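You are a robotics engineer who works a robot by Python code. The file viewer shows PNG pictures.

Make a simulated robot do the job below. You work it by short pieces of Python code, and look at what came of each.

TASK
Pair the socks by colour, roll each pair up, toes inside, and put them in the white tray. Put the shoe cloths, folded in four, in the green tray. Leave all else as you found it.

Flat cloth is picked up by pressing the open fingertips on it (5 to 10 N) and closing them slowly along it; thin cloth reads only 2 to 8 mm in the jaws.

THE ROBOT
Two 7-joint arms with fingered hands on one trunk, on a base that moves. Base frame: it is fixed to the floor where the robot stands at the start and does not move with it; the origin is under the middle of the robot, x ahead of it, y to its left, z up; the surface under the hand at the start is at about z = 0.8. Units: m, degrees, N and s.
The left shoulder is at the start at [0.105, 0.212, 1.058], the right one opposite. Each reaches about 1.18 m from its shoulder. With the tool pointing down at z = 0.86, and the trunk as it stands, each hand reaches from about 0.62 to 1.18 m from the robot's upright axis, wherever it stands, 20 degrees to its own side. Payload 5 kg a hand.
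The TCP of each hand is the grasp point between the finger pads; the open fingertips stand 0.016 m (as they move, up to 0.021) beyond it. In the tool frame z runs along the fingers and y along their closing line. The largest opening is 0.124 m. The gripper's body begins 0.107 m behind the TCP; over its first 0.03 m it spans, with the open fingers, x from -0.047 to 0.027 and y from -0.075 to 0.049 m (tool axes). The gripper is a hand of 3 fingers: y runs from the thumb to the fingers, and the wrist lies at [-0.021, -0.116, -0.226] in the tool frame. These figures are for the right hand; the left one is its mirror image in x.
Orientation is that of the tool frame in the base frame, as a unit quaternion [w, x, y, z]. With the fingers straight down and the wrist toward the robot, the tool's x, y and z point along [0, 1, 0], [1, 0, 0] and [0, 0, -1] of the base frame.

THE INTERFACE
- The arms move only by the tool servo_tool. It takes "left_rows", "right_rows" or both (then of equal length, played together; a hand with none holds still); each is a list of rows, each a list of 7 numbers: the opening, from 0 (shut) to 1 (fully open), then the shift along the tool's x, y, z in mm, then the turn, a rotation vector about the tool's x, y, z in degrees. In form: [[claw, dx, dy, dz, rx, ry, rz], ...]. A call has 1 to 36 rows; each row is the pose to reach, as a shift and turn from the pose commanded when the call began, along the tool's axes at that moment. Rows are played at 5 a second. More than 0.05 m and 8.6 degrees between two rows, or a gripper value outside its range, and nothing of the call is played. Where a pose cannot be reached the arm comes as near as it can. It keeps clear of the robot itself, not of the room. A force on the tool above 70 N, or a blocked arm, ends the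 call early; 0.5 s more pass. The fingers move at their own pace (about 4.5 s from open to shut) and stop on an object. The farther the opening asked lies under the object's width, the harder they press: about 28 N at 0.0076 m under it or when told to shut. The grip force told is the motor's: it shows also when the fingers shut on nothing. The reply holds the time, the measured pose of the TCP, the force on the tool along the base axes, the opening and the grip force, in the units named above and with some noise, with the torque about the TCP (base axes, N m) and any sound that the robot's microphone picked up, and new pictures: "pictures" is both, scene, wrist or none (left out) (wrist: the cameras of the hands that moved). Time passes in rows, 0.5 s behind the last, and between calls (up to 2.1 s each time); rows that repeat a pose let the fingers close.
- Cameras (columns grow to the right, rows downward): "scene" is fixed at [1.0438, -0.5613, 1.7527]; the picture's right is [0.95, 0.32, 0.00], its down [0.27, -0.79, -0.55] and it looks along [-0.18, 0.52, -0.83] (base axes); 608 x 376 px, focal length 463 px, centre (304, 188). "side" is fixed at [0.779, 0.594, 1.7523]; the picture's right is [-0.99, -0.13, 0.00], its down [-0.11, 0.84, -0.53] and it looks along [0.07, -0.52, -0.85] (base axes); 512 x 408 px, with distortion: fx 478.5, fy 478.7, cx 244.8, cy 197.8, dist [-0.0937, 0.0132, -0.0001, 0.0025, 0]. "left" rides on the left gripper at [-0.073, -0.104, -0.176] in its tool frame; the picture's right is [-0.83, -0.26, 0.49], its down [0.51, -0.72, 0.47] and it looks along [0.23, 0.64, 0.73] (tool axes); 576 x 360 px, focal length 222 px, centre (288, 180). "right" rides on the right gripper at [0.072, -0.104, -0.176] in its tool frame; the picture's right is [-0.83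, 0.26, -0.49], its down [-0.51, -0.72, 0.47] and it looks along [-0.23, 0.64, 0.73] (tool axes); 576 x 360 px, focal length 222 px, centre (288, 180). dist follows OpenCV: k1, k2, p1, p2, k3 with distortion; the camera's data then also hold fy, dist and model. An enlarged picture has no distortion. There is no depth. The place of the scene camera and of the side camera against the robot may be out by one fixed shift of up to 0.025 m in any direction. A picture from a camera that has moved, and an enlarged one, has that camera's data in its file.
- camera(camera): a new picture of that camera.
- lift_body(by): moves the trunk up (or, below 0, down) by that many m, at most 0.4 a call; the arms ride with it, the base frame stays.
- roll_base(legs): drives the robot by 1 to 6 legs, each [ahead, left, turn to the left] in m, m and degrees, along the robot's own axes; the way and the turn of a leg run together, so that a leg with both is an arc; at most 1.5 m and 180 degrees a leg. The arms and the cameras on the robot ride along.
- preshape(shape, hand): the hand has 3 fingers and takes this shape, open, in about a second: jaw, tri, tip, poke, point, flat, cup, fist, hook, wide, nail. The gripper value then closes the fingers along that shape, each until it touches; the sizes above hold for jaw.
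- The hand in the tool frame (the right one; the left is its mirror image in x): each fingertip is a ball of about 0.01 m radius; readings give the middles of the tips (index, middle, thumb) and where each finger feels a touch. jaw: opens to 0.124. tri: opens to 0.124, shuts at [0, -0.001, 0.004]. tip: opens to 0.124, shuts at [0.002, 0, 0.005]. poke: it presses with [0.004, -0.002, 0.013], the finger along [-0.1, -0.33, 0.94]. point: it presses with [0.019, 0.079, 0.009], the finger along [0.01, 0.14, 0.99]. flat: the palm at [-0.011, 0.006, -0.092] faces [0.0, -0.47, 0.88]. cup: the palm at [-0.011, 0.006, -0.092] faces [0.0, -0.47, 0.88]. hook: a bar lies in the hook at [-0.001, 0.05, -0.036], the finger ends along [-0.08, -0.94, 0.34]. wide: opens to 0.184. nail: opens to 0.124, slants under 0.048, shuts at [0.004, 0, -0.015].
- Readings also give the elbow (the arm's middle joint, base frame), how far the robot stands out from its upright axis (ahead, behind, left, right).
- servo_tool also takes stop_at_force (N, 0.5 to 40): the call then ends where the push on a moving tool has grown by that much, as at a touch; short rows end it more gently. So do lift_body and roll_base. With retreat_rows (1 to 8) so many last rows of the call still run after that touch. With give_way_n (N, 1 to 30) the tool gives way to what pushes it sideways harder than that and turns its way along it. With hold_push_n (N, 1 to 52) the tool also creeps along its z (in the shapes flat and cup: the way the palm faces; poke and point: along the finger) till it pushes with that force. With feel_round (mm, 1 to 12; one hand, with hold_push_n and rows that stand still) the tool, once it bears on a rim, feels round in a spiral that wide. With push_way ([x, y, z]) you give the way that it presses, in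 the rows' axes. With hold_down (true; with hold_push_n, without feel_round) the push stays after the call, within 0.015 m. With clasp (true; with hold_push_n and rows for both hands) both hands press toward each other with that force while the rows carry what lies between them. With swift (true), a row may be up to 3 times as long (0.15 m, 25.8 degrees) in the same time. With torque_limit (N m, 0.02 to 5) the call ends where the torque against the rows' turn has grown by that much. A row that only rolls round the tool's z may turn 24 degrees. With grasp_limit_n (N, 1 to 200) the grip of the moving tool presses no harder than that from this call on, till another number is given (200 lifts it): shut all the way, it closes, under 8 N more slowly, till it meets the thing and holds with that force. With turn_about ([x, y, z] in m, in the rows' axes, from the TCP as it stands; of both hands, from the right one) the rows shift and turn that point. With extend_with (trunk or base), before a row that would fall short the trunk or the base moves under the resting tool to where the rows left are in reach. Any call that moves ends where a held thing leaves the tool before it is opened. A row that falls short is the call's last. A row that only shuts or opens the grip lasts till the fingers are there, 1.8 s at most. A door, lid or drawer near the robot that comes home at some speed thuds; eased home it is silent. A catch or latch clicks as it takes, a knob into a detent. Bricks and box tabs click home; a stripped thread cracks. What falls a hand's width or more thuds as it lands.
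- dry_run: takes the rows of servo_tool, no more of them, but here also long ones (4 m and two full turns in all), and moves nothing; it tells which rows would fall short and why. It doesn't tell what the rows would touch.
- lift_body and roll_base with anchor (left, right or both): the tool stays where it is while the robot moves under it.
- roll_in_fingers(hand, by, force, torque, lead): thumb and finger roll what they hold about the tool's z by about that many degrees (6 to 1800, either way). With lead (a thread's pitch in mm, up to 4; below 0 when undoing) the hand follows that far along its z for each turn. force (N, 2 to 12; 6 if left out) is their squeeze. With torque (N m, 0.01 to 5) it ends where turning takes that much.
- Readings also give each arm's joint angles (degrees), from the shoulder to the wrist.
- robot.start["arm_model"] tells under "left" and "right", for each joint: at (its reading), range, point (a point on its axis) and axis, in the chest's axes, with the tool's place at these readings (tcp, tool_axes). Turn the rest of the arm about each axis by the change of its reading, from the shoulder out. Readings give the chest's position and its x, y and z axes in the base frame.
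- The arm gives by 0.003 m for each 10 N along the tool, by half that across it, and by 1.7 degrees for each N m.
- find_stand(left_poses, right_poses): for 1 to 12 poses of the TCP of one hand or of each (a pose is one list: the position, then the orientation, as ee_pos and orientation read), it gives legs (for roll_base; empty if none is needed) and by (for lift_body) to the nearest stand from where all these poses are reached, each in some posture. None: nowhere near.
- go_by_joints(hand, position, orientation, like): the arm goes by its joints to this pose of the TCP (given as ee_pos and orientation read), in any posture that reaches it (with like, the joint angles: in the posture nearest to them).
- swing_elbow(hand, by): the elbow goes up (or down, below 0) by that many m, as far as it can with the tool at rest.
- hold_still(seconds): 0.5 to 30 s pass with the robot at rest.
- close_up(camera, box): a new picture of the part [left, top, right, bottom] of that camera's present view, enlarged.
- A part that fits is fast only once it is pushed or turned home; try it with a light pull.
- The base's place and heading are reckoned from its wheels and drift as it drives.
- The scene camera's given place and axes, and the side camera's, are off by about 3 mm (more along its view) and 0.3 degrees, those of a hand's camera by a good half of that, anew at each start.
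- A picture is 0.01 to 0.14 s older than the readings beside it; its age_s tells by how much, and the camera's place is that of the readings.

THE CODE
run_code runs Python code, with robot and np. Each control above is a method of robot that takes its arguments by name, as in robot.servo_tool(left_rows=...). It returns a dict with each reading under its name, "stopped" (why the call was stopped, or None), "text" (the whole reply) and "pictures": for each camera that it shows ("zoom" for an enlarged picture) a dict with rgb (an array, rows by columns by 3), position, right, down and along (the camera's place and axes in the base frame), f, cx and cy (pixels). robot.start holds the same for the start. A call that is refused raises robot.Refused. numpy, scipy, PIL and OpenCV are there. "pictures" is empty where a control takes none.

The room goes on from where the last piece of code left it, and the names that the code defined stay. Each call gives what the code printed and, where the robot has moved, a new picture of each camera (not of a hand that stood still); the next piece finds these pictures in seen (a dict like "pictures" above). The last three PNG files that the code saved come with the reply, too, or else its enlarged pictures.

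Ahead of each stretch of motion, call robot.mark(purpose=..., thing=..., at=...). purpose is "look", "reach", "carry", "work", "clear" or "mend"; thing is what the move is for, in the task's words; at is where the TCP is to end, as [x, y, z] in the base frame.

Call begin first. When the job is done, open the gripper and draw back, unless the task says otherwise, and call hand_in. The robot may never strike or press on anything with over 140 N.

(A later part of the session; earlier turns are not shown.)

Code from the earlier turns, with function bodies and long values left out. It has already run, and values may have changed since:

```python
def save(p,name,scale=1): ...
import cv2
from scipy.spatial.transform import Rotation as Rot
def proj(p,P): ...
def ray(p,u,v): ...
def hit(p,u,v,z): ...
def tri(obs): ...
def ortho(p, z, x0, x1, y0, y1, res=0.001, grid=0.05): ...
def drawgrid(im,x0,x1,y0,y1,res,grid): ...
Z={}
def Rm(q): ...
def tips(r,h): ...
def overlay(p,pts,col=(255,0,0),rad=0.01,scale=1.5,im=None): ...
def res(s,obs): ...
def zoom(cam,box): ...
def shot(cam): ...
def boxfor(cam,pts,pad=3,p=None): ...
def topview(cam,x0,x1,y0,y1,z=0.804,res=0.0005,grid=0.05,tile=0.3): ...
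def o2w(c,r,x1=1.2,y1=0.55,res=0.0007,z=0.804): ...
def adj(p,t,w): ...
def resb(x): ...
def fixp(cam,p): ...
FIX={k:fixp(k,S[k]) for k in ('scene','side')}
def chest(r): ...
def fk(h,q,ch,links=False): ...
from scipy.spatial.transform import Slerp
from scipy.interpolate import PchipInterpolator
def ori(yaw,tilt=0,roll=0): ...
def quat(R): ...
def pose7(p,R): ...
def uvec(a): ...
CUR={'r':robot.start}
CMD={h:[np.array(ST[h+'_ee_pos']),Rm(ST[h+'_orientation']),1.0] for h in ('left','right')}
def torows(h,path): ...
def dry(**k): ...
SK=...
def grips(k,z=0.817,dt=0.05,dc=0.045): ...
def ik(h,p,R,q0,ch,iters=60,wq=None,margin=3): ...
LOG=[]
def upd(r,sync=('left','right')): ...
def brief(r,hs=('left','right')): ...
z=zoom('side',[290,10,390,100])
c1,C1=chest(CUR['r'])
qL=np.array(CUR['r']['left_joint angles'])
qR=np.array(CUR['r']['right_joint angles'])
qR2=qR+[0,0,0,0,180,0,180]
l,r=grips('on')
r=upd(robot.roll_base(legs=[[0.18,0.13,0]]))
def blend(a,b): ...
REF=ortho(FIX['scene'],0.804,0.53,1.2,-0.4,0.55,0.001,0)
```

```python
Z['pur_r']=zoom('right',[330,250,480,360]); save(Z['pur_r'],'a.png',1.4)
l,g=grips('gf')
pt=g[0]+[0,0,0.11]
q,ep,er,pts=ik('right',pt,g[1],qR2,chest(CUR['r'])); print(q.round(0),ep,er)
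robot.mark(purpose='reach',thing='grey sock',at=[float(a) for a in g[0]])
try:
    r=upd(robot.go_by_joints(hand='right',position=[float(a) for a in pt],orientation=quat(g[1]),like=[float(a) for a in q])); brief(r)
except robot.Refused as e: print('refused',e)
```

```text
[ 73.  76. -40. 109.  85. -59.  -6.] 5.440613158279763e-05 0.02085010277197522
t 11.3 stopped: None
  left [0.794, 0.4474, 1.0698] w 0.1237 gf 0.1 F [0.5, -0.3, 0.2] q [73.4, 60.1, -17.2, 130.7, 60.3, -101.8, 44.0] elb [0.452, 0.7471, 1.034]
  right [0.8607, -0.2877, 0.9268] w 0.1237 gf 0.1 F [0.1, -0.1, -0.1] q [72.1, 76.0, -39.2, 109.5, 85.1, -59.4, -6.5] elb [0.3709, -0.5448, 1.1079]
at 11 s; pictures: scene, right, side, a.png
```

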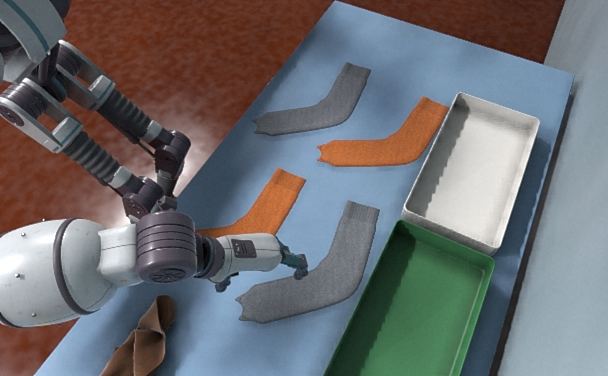

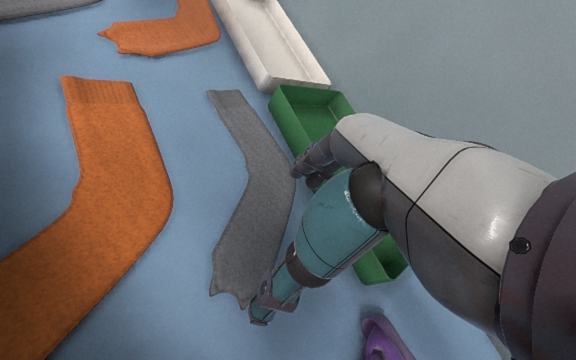

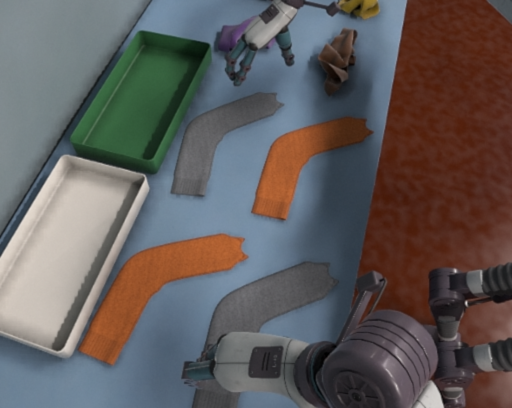

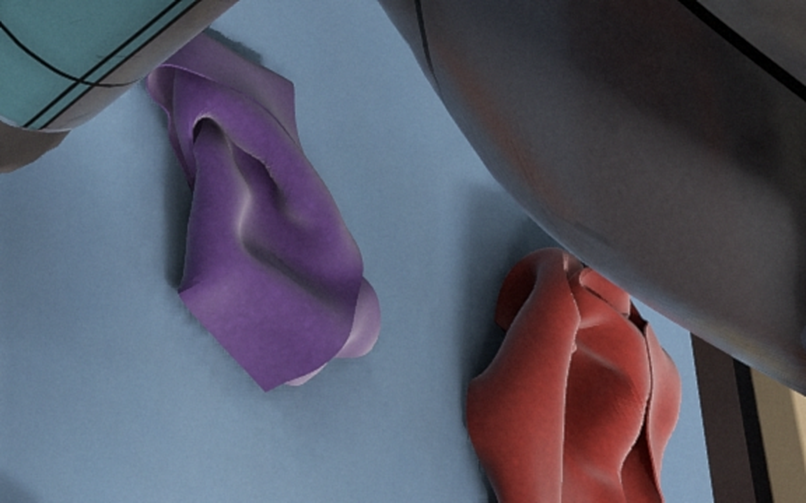

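```python
def spline(h,wps,n=None,v=38,w=7.5,ease=True,start=None):
    """wps: list of (p,R,claw). returns dense poses; times by chord length"""
    st=start or CMD[h]
    W=[(np.array(st[0],float),st[1],st[2])]+[(np.array(p,float),R,c) for p,R,c in wps]
    d=[max(np.linalg.norm(b[0]-a[0])*1000/v,np.degrees(np.linalg.norm(Rot.from_matrix(a[1].T@b[1]).as_rotvec()))/w,abs(b[2]-a[2])*22.5*0.7,0.3) for a,b in zip(W[:-1],W[1:])]
    T=np.r_[0,np.cumsum(d)]
    P=np.array([a[0] for a in W]); fp=PchipInterpolator(T,P) if len(W)>2 else (lambda t:P[0]+np.outer(t/T[-1],P[1]-P[0]))
    sl=Slerp(T,Rot.from_matrix(np.array([a[1] for a in W])))
    def gen(n):
        s=np.arange(1,n+1)/n
        if ease:
            a=min(0.3,2.5/n); vm=1/(1-a)
            s=np.where(s<a,vm*s*s/(2*a),np.where(s>1-a,1-vm*(1-s)**2/(2*a),vm*(s-a/2)))
        t=np.clip(s*T[-1],0,T[-1])
        return list(zip(fp(t),sl(t).as_matrix(),np.interp(t,T,[a[2] for a in W])))
    if n: return gen(n)
    n=max(2,int(np.ceil(T[-1]+(2 if ease else 0))))
    while not okrows(gen(n),W[0]): n+=1
    return gen(n)
def okrows(path,st):
    pr=st
    for a in path:
        if np.linalg.norm(a[0]-pr[0])>0.049 or np.degrees(np.linalg.norm(Rot.from_matrix(pr[1].T@a[1]).as_rotvec()))>8.4: return False
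        pr=a
    return True
def plan(v=38,w=7.5,n=None,ease=True,**k):
    n=n or max(len(spline(h,x,v=v,w=w,ease=ease)) for h,x in k.items())
    return {h:spline(h,x,n=n,v=v,w=w,ease=ease) for h,x in k.items()}
def play(paths,check=True,quiet=False,**opt):
    n=len(next(iter(paths.values()))); i=0
    if check and n<=36:
        t=robot.dry_run(**{h+'_rows':torows(h,p) for h,p in paths.items()})['text']
        if 'fall short' in t:
            print('NOT PLAYED:',t); raise RuntimeError('short')
    while i<n:
        m=n-i if n-i<=36 else min(36,int(np.ceil((n-i)/np.ceil((n-i)/36))))
        r=robot.servo_tool(**{h+'_rows':torows(h,p[i:i+m]) for h,p in paths.items()},**opt)
        CUR['r']=r; LOG.append(r)
        for h,p in paths.items():
            last=p[i+m-1]; meas=np.array(r[h+'_ee_pos'])
            if r['stopped'] or 'hold_push_n' in opt or np.linalg.norm(meas-last[0])>0.006:
                CMD[h]=[meas,Rm(r[h+'_orientation']) if r['stopped'] else last[1],last[2]]
            else: CMD[h]=[np.array(last[0]),last[1],last[2]]
        i+=m
        if r['stopped']: break
    if not quiet: brief(r,tuple(paths))
    return r
def go(v=38,w=7.5,n=None,ease=True,opt={},check=True,quiet=False,**k): return play(plan(v=v,w=w,n=n,ease=ease,**k),check=check,quiet=quiet,**opt)
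def mark(purpose,thing,at): robot.mark(purpose=purpose,thing=thing,at=[round(float(a),3) for a in at])
def up(d): return np.array([0,0,d])
l,g=grips('gf',z=0.836)
mark('reach','grey sock',l[0])
r=go(left=[(l[0]+[-0.02,0.07,0.09],ori(-78),0.5),(l[0],l[1],0.45)],right=[(g[0],g[1],0.45)])
print(r['left_fingertips'],r['right_fingertips'])
def handview(h,half=0.07,c=None,n=None):
    c=CMD[h][0] if c is None else np.array(c)
    p=shot(h); u,v,z=proj(p,c); a=half*p['f']/z
    return zoom(h,[max(0,u-a*1.6),max(0,v-a),min(576,u+a*1.6),min(360,v+a)])
def fixview(cam,c,half=0.1):
    p=FIX[cam]; u,v,z=proj(p,np.array(c)); a=half*p['f']/z; H,W=p['rgb'].shape[:2]; k=W/H
    return zoom(cam,[max(0,u-a*k),max(0,v-a),min(W,u+a*k),min(H,v+a)])
def sheet(ims,name,cols=2,h=None):
    ims=[i['rgb'] if isinstance(i,dict) else i for i in ims]
    h=h or 400
    ims=[cv2.resize(i,(int(i.shape[1]*h/i.shape[0]),h),interpolation=cv2.INTER_CUBIC) for i in ims]
    rows=[np.hstack(ims[i:i+cols]) for i in range(0,len(ims),cols)]; W=max(a.shape[1] for a in rows)
    save(np.vstack([np.pad(a,((0,0),(0,W-a.shape[1]),(0,0))) for a in rows]),name)
sheet([handview('left'),handview('right'),fixview('scene',CMD['left'][0]),fixview('side',CMD['right'][0])],'a.png')
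```

```text
t 15.4 stopped: None
  left [1.0041, -0.0284, 0.8344] w 0.0567 gf 0.1 F [-0.1, -0.1, 0.5] q [90.2, 5.3, -49.4, 64.4, 72.1, -79.6, -46.7] elb [0.684, 0.355, 0.9711]
  right [0.8606, -0.2881, 0.8365] w 0.0546 gf 0.1 F [0.4, -0.1, 0.2] q [65.5, 74.2, -41.6, 107.2, 80.7, -52.0, -7.9] elb [0.368, -0.5402, 1.0819]
   left joints allow a turn about the tool's z of: [50.0, -140.0] | right joints allow a turn about the tool's z of: [160.0, -170.0]
[[-0.008, 0.0387, 0.0046], [0.014, 0.0385, 0.0054], [0.0, -0.0391, 0.004]] [[0.0075, 0.0369, 0.005], [-0.0147, 0.0385, 0.0052], [0.0002, -0.0381, 0.0038]]
at 15 s; pictures: scene, right, left, side, a.png
```

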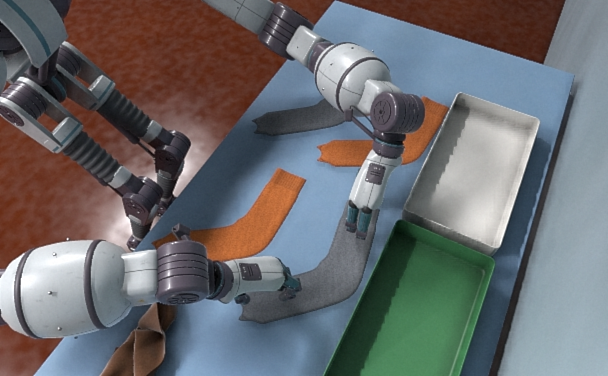

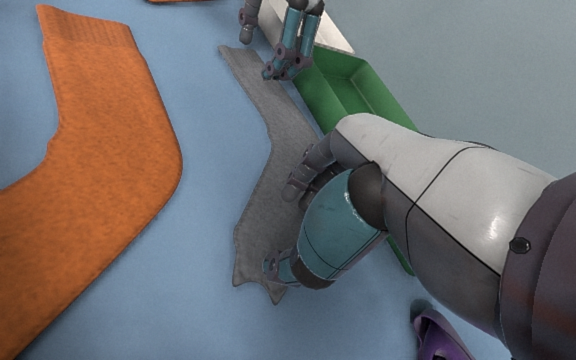

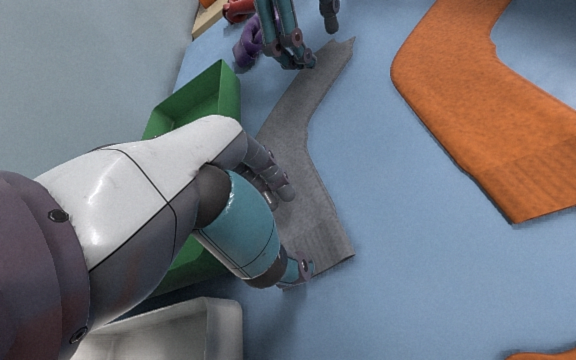

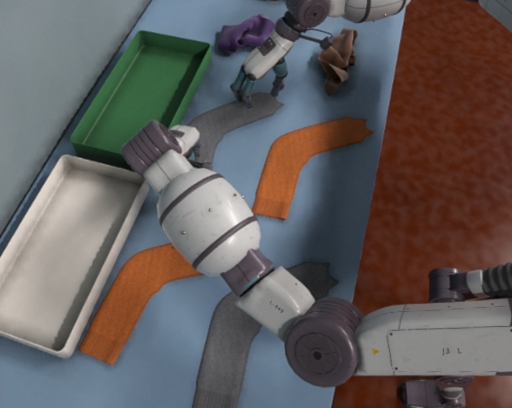

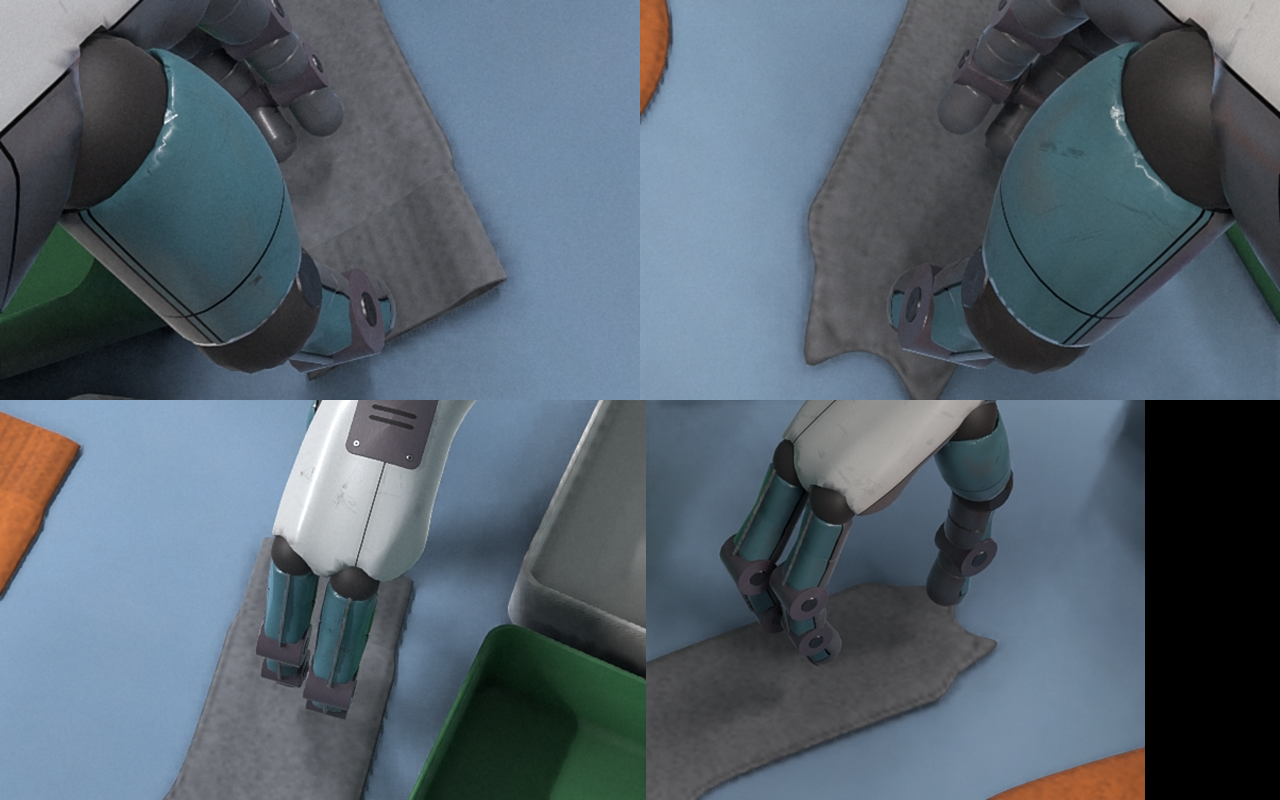

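```python
l,g=grips('gf',z=0.824,dt=0.06,dc=0.051)
mark('reach','grey sock',l[0]-up(0.008))
r=go(n=3,left=[(l[0],l[1],0.45)],right=[(g[0],g[1],0.45)],quiet=True)
def still(h,cl): return [(CMD[h][0].copy(),CMD[h][1],c) for c in cl]
r=play({h:still(h,[0.45]*6) for h in ('left','right')},check=False,hold_push_n=6)
print(r['text'])
```

```text
t 18.2 stopped: None
  left [1.0036, -0.0343, 0.8184] w 0.0564 gf 0.0 F [1.0, -0.4, 5.2] q [89.8, 5.1, -50.7, 63.3, 72.3, -77.7, -47.3] elb [0.6822, 0.3519, 0.9682]
  right [0.8685, -0.2821, 0.8126] w 0.0561 gf 0.1 F [-0.3, 0.6, 5.3] q [64.8, 71.9, -42.4, 105.6, 78.6, -51.2, -8.1] elb [0.377, -0.533, 1.0661]
   left_mean force: [0.36, -0.11, 3.65] | right_mean force: [0.05, -0.18, 1.58] | left joints allow a turn about the tool's z of: [50.0, -150.0] | right joints allow a turn about the tool's z of: [160.0, -170.0]
time_s: 18.2
left_ee_pos: [1.0036, -0.0343, 0.8184]
left_orientation: [-0.002, 1.0, 0.006, 0.001]
left_contact_force: [1.0, -0.4, 5.2]
left_mean force: [0.36, -0.11, 3.65]
left_ft_torque: [0.07, 0.0, -0.02]
left_width: 0.0564
left_gripper_force: 0.0
left_shape: jaw
left_fingertips: [[-0.009, 0.0369, 0.0051], [0.014, 0.0385, 0.0054], [0.0, -0.0391, 0.004]]
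left_joint angles: [89.8, 5.1, -50.7, 63.3, 72.3, -77.7, -47.3]
left_elbow: [0.6822, 0.3519, 0.9682]
right_ee_pos: [0.8685, -0.2821, 0.8126]
right_orientation: [0.0, 0.473, 0.881, -0.003]
right_contact_force: [-0.3, 0.6, 5.3]
right_mean force: [0.05, -0.18, 1.58]
right_ft_torque: [-0.05, 0.06, -0.01]
right_width: 0.0561
right_gripper_force: 0.1
right_shape: jaw
right_fingertips: [[0.0088, 0.0371, 0.0056], [-0.0147, 0.0385, 0.0052], [0.0001, -0.0382, 0.0037]]
right_joint angles: [64.8, 71.9, -42.4, 105.6, 78.6, -51.2, -8.1]
right_elbow: [0.377, -0.533, 1.0661]
left joints allow a turn about the tool's z of: [50.0, -150.0]
right joints allow a turn about the tool's z of: [160.0, -170.0]
trunk travel left (down, up): [-0.387, 0.177]
robot x, y, heading: [0.179, 0.1259, -0.1]
stands out: [0.9, 0.28, 0.32, 0.75]
chest position: [0.2402, 0.1259, 1.2027]
chest axes: [[0.862, 0.0, -0.5068], [-0.0002, 1.0, -0.0003], [0.5068, 0.0004, 0.862]]
at 18 s; pictures: scene, right, left, side
```

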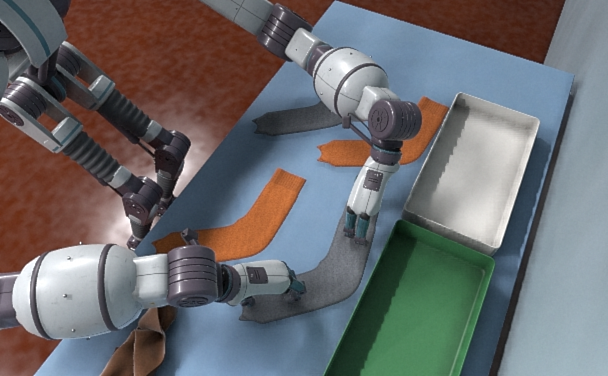

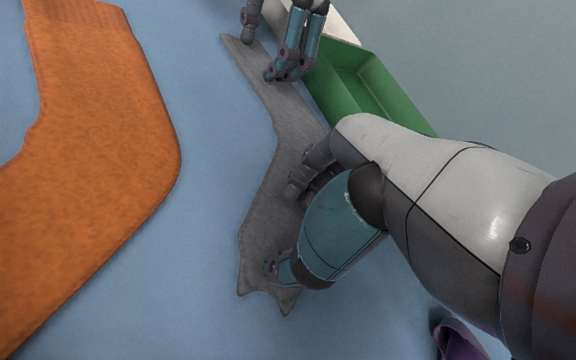

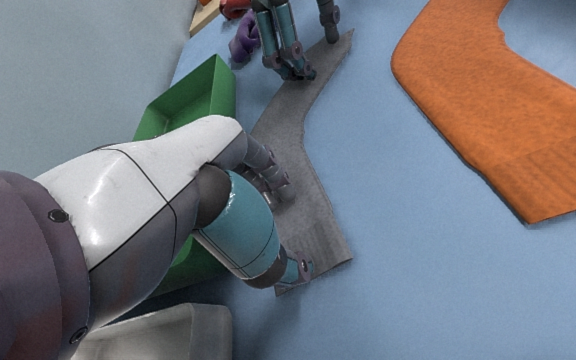

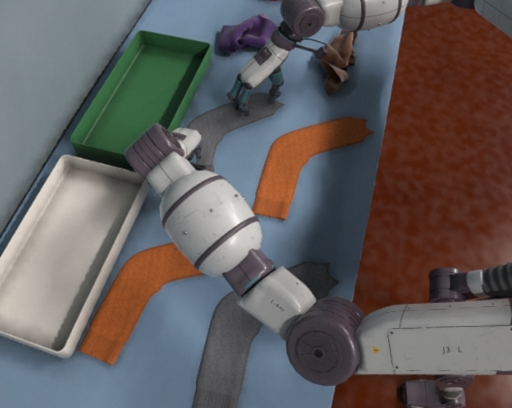

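```python
def closing(h,c0,n=14,side=1.0,c1=0.0,extra=1):
    p,R,_=CMD[h]; out=[]
    for c in np.linspace(c0,c1,n+1)[1:]:
        d=R[:,1].copy(); d[2]=0; d/=np.linalg.norm(d)
        out.append((p+d*side*(c0-max(c,0.05))*0.062,R,float(c)))
    return out+[out[-1]]*extra
mark('reach','grey sock',CMD['left'][0]+CMD['left'][1][:,1]*0.025)
r=play({h:closing(h,0.45) for h in ('left','right')},check=False,hold_push_n=6)
print(r['left_fingertips'],r['right_fingertips'])
sheet([handview('left'),handview('right'),fixview('scene',CMD['left'][0]),fixview('side',CMD['right'][0])],'a.png')
```

```text
t 21.7 stopped: None
  left [1.0041, -0.0591, 0.8169] w 0.0102 gf 27.5 F [1.1, 0.1, 6.6] q [90.4, 2.5, -51.0, 60.7, 71.6, -76.8, -47.3] elb [0.6839, 0.3309, 0.9718]
  right [0.8887, -0.268, 0.8109] w 0.0068 gf 28.2 F [-1.2, 0.1, 7.0] q [66.6, 68.4, -42.6, 103.4, 77.1, -52.9, -7.9] elb [0.3972, -0.5219, 1.048]
   left_mean force: [0.72, 0.62, 6.75] | right_mean force: [-0.84, -0.71, 6.4] | right_touch: [[0.0114, 0.0128, 0.0163], -, -] | left joints allow a turn about the tool's z of: [40.0, -150.0] | right joints allow a turn about the tool's z of: [160.0, -170.0]
[[-0.01, 0.0126, 0.0037], [0.0151, 0.0096, 0.002], [-0.0023, -0.0062, 0.0]] [[0.0079, 0.0123, 0.0045], [-0.0152, 0.0089, 0.0028], [0.001, -0.0045, 0.0011]]
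at 22 s; pictures: scene, right, left, side, a.png
```

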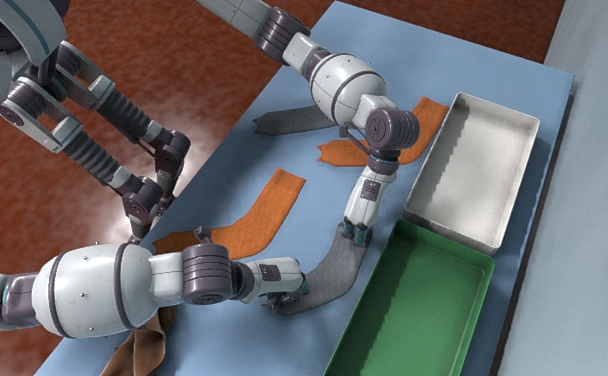

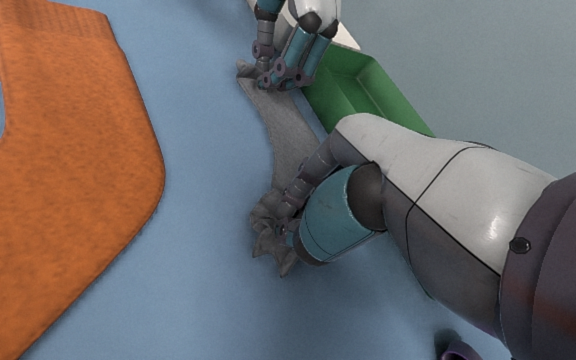

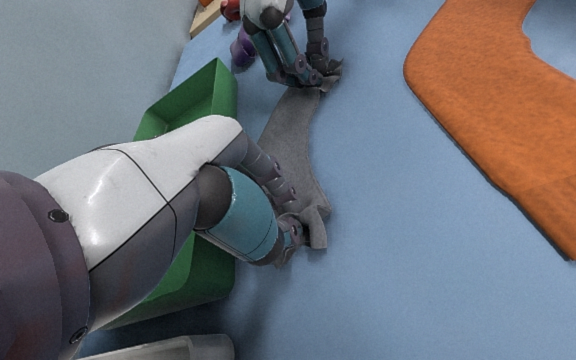

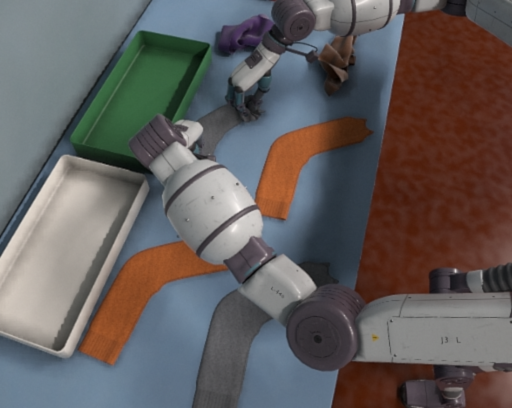

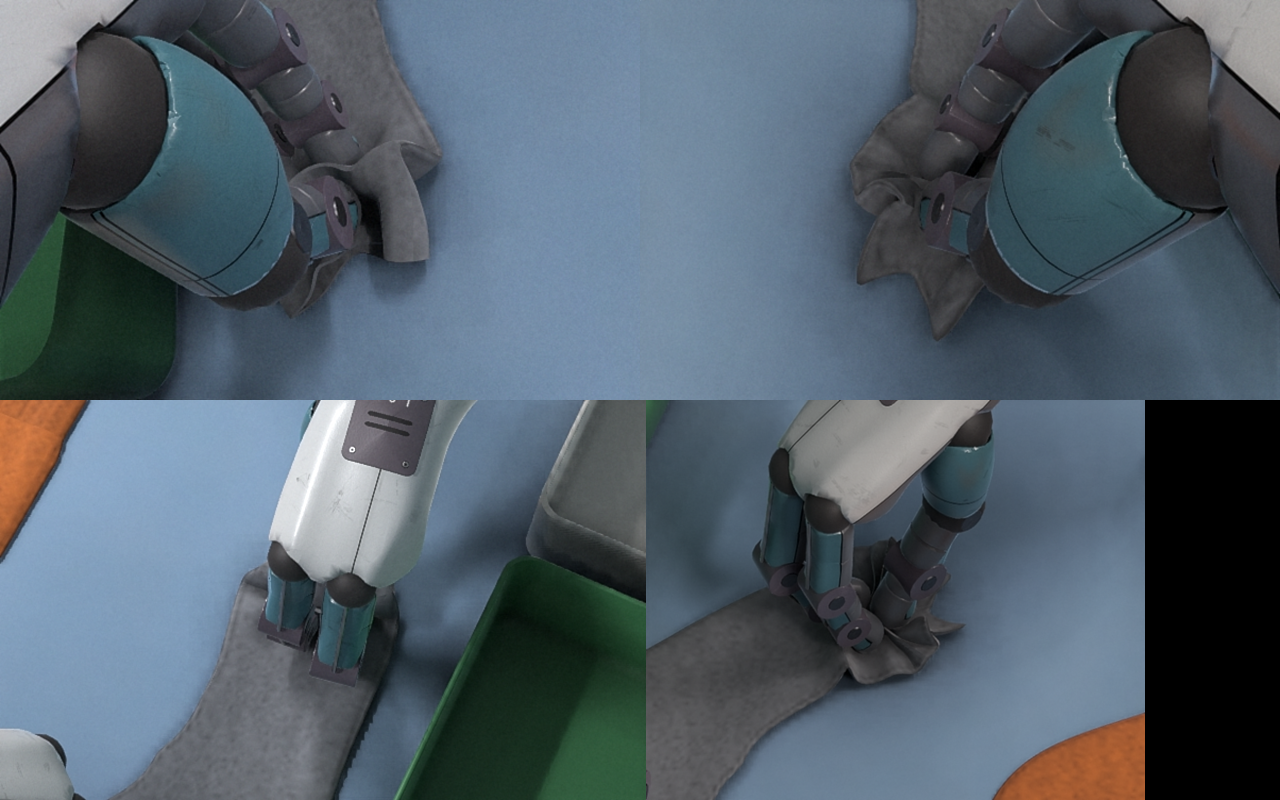

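```python
def sockmap(a,b):
    A,B=SK[a],SK[b]; da=A['cuff']-A['toe']; db=B['cuff']-B['toe']
    ang=np.arctan2(db[1],db[0])-np.arctan2(da[1],da[0]); R=Rot.from_euler('z',ang).as_matrix()
    ma=(A['cuff']+A['toe'])/2; mb=(B['cuff']+B['toe'])/2
    n=np.array([db[1],-db[0],0]); n/=np.linalg.norm(n)
    return (lambda p,Q:(R@(p-ma)+mb,R@Q)),n
fm,nn=sockmap('gf','gn')
G0={h:(CMD[h][0].copy(),CMD[h][1].copy()) for h in ('left','right')}
TG={h:fm(*G0[h]) for h in G0}; print({h:TG[h][0].round(4) for h in TG},nn)
mark('carry','grey sock',TG['left'][0])
wp={}
for h in G0:
    p0,Q0=G0[h]; p1,Q1=TG[h]
    wp[h]=[(p0+up(0.05)+nn*0.005,Q0,0),(p0+up(0.135)+[0,0.04,0],Q0,0),(p1+nn*0.115+up(0.135),Q1,0)]
r=go(v=32,**wp)
c=(CMD['left'][0]+CMD['right'][0])/2-up(0.06)
sheet([fixview('scene',c,0.2),fixview('side',c,0.2)],'a.png',h=520)
```

```text
{'left': array([0.8625, 0.4041, 0.8169]), 'right': array([0.7321, 0.2042, 0.8109])} [ 0.83527401 -0.54983391  0.        ]
t 25.9 stopped: None
  left [0.9588, 0.3409, 0.9488] w 0.0056 gf 27.8 F [-0.3, -0.8, 0.2] q [87.2, 35.9, -34.6, 82.6, 90.2, -99.0, -57.7] elb [0.609, 0.6011, 0.997]
  right [0.831, 0.1403, 0.9418] w 0.0034 gf 28.0 F [0.0, 0.2, -0.2] q [87.8, 32.6, -55.8, 122.5, 46.5, -89.8, 42.3] elb [0.6221, -0.319, 0.982]
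   left joints allow a turn about the tool's z of: [120.0, -220.0] | right joints allow a turn about the tool's z of: [140.0, -220.0]
at 26 s; pictures: scene, right, left, side, a.png
```

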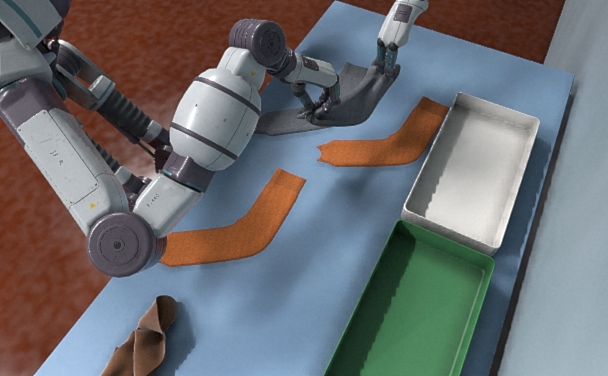

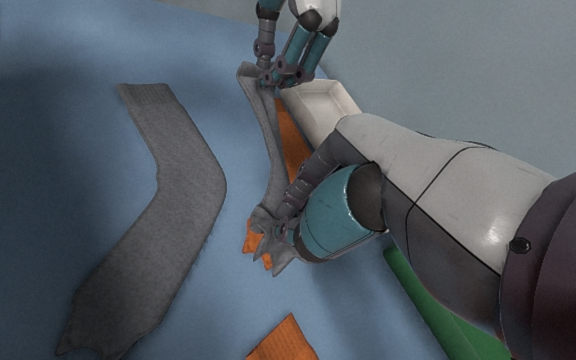

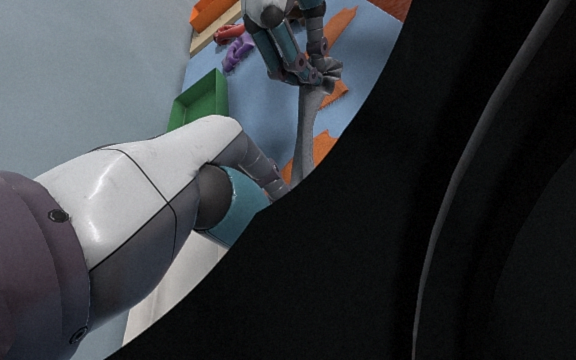

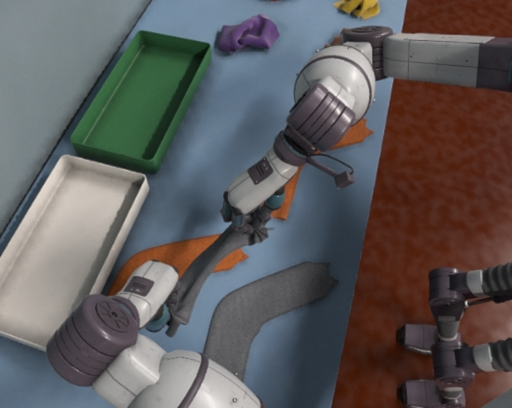

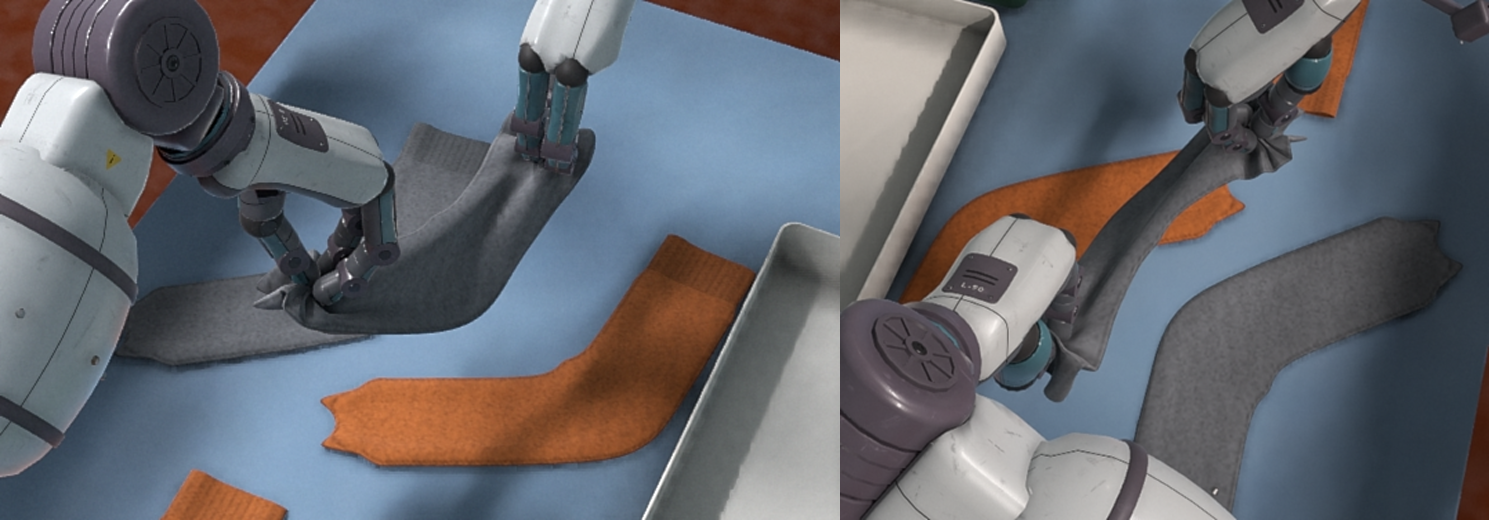

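```python
wp={h:[(TG[h][0]+nn*0.105+up(0.09),TG[h][1],0),(TG[h][0]+nn*0.065+up(0.06),TG[h][1],0),(TG[h][0]+nn*0.02+up(0.025),TG[h][1],0),(TG[h][0]+up(0.007),TG[h][1],0)] for h in TG}
r=go(v=20,**wp)
c=(CMD['left'][0]+CMD['right'][0])/2
sheet([fixview('scene',c,0.17),fixview('side',c,0.17),handview('right',0.12)],'a.png',h=500)
```

```text
t 28.9 stopped: None
  left [0.8623, 0.4039, 0.8222] w 0.0056 gf 28.1 F [0.9, -0.8, 3.0] q [68.7, 47.3, -31.4, 95.0, 91.9, -90.3, -63.1] elb [0.4911, 0.6758, 0.9459]
  right [0.734, 0.2039, 0.8151] w 0.0034 gf 27.8 F [0.0, -0.2, 1.9] q [76.2, 28.5, -66.6, 128.3, 27.9, -88.9, 50.7] elb [0.5801, -0.2851, 0.898]
   left joints allow a turn about the tool's z of: [130.0, -140.0] | right joints allow a turn about the tool's z of: [40.0, -240.0]
at 29 s; pictures: scene, right, left, side, a.png
```

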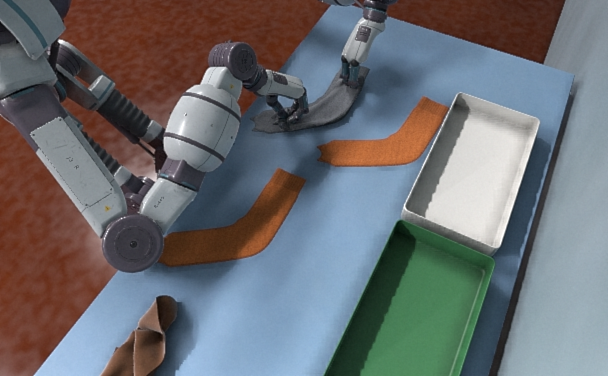

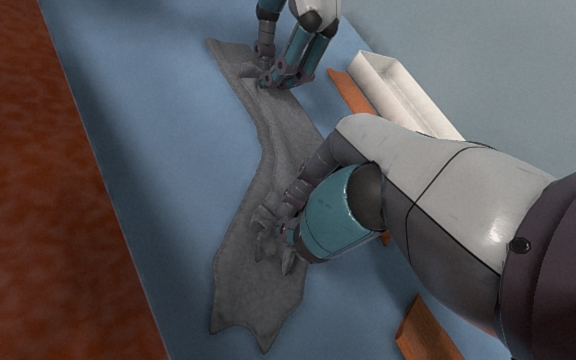

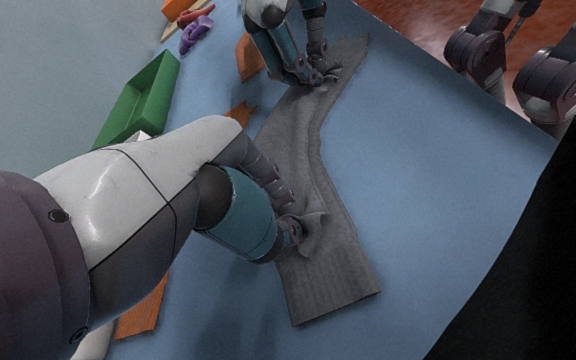

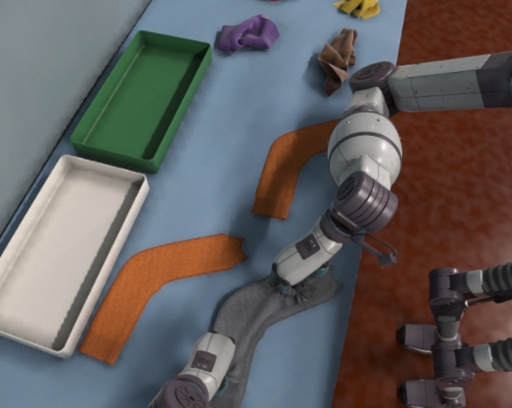

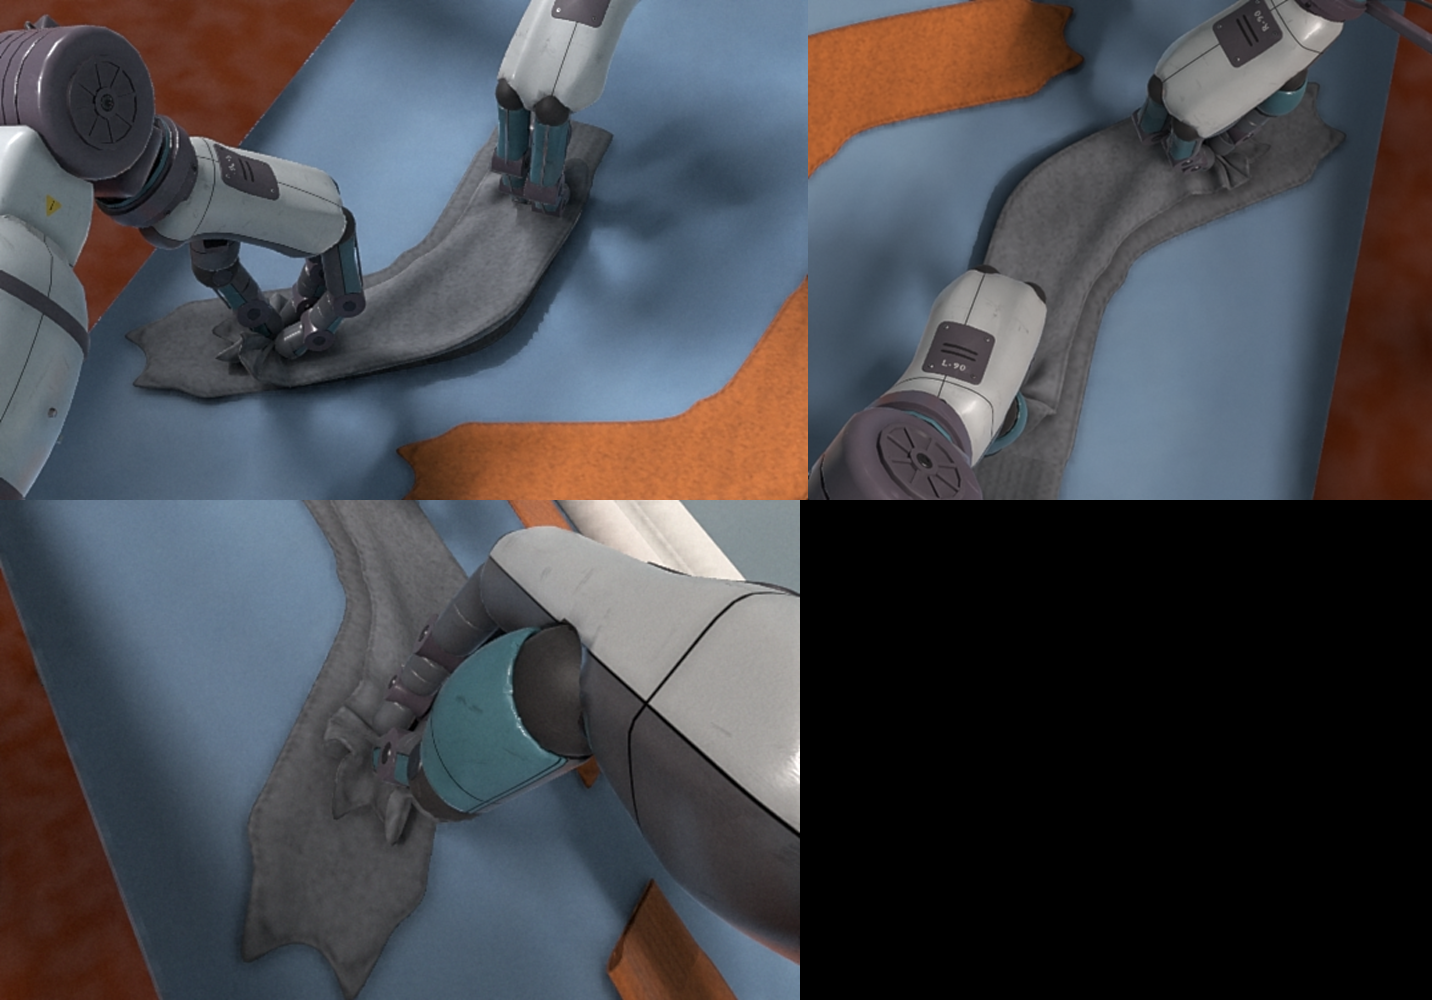

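```python
def opening(h,c1,n=12,side=1.0,rise=0.002):
    p,R,_=CMD[h]; out=[]
    d=R[:,1].copy(); d[2]=0; d/=np.linalg.norm(d)
    for c in np.linspace(0.05,c1,n+1)[1:]:
        out.append((p-d*side*(c-0.05)*0.062+up(rise*min(1,c/0.25)),R,float(c)))
    return out
P={}
for h in ('left','right'):
    a=opening(h,0.45); a+= [a[-1]]
    P[h]=a+spline(h,[(a[-1][0]+up(0.07),a[-1][1],0.45)],n=5,start=a[-1])
mark('clear','grey sock',P['left'][-1][0])
r=play(P)
c=(CMD['left'][0]+CMD['right'][0])/2; c[2]=0.8
sheet([fixview('scene',c,0.17),fixview('side',c,0.17),handview('right',0.12,c=[0.7,0.19,0.8]),handview('left',0.12,c=[0.86,0.43,0.8])],'a.png',h=450)
```

```text
t 32.9 stopped: None
  left [0.8644, 0.429, 0.8931] w 0.0536 gf 0.0 F [0.3, -0.4, 0.3] q [73.0, 49.2, -29.0, 95.6, 95.5, -95.4, -60.7] elb [0.5009, 0.6881, 0.974]
  right [0.7124, 0.1923, 0.8868] w 0.0552 gf 0.2 F [0.2, -0.1, 0.2] q [80.5, 28.1, -62.7, 134.3, 34.5, -96.8, 52.9] elb [0.604, -0.284, 0.924]
   left joints allow a turn about the tool's z of: [120.0, -210.0] | right joints allow a turn about the tool's z of: [90.0, -240.0]
at 33 s; pictures: scene, right, left, side, a.png
```

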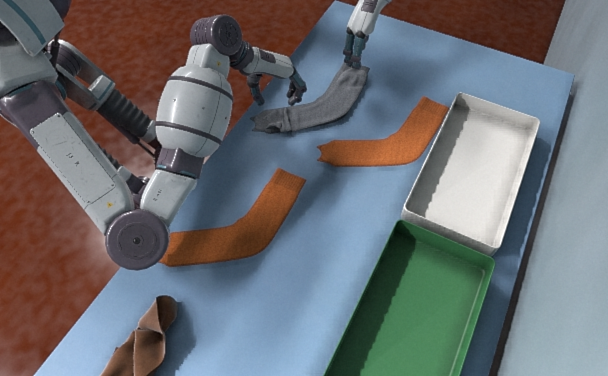

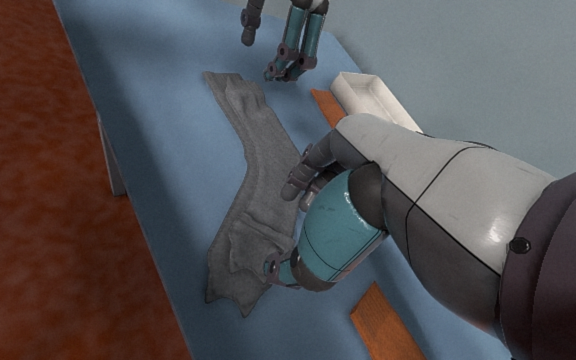

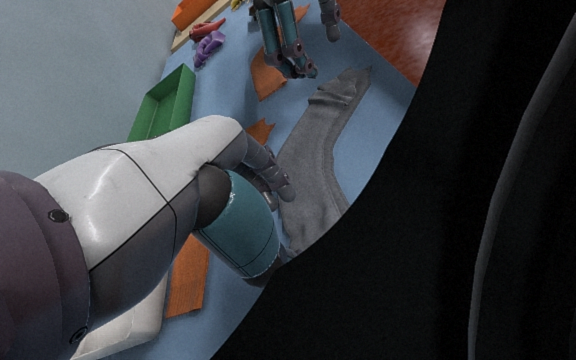

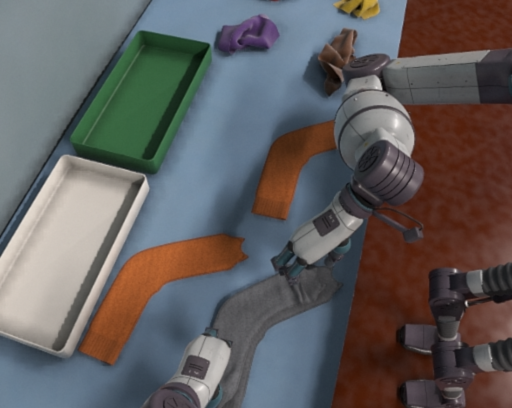

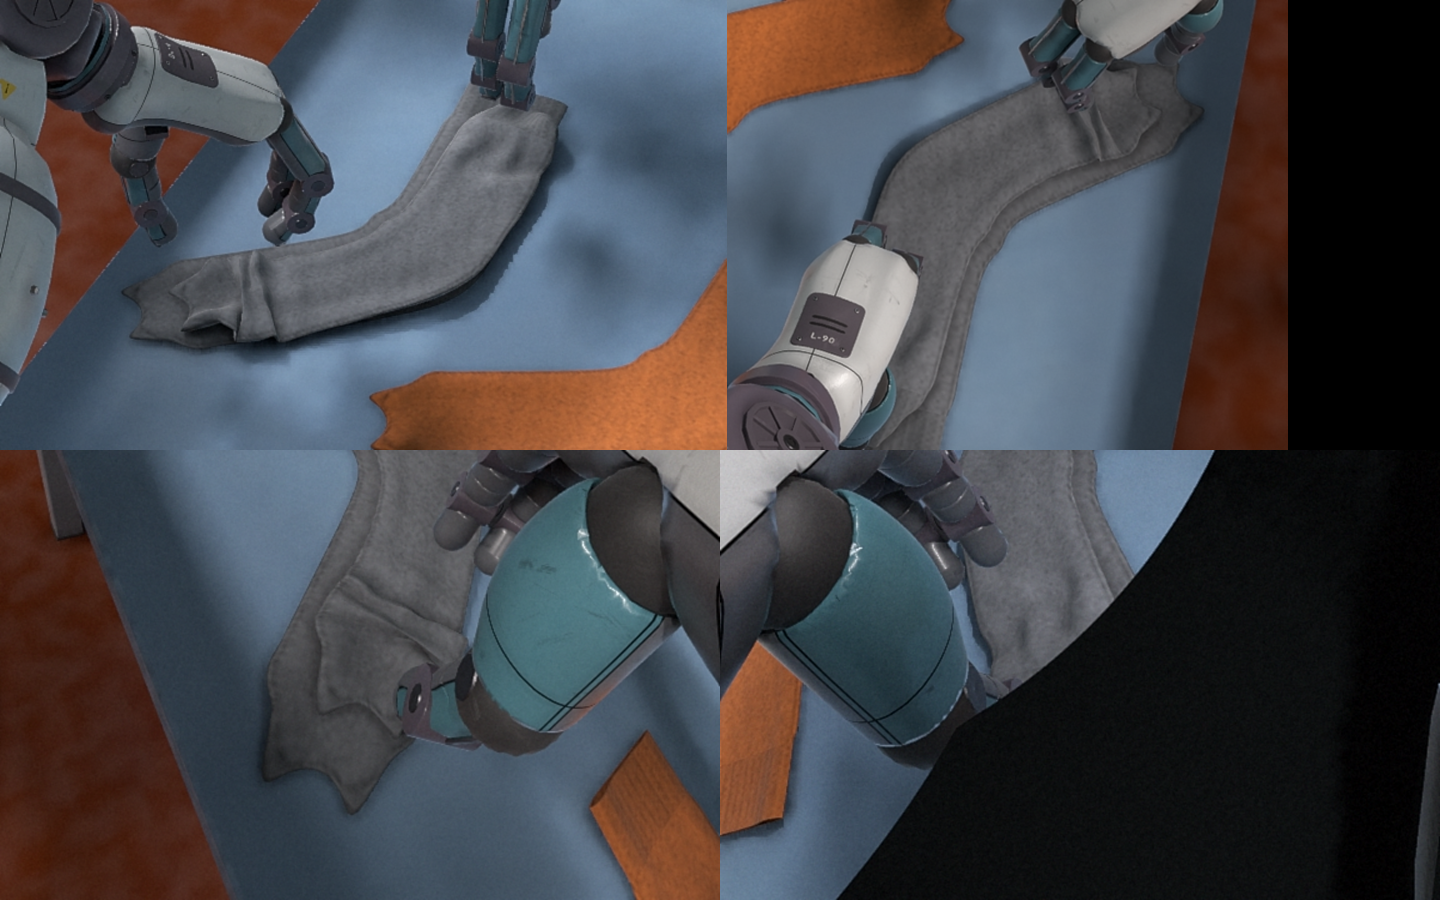

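```python
l,g=grips('of',z=0.826,dt=0.05,dc=0.043)
g=(g[0]-up(0.005),g[1])
mark('reach','orange sock',l[0]-up(0.008))
r=go(v=30,left=[(l[0]+[-0.03,0.005,0.05],l[1],0.34),(l[0],l[1],0.34)],right=[(g[0]+[-0.03,0.005,0.05],g[1],0.34),(g[0],g[1],0.34)])
sheet([handview('left'),handview('right'),fixview('scene',CMD['left'][0]),fixview('side',CMD['right'][0])],'a.png',h=350)
```

```text
t 35.7 stopped: None
  left [1.0998, 0.365, 0.8226] w 0.0418 gf 0.1 F [0.0, 0.1, 0.7] q [101.7, 17.7, -42.9, 27.4, 82.3, -97.6, -98.2] elb [0.7049, 0.46, 1.067]
  right [0.8987, 0.1469, 0.8161] w 0.0428 gf 0.1 F [0.1, 0.1, 0.1] q [81.0, 29.6, -60.3, 110.1, 33.7, -80.6, 44.6] elb [0.602, -0.2951, 0.9301]
   left joints allow a turn about the tool's z of: [0.0, -190.0] | right joints allow a turn about the tool's z of: [50.0, -210.0]
at 36 s; pictures: scene, right, left, side, a.png
```

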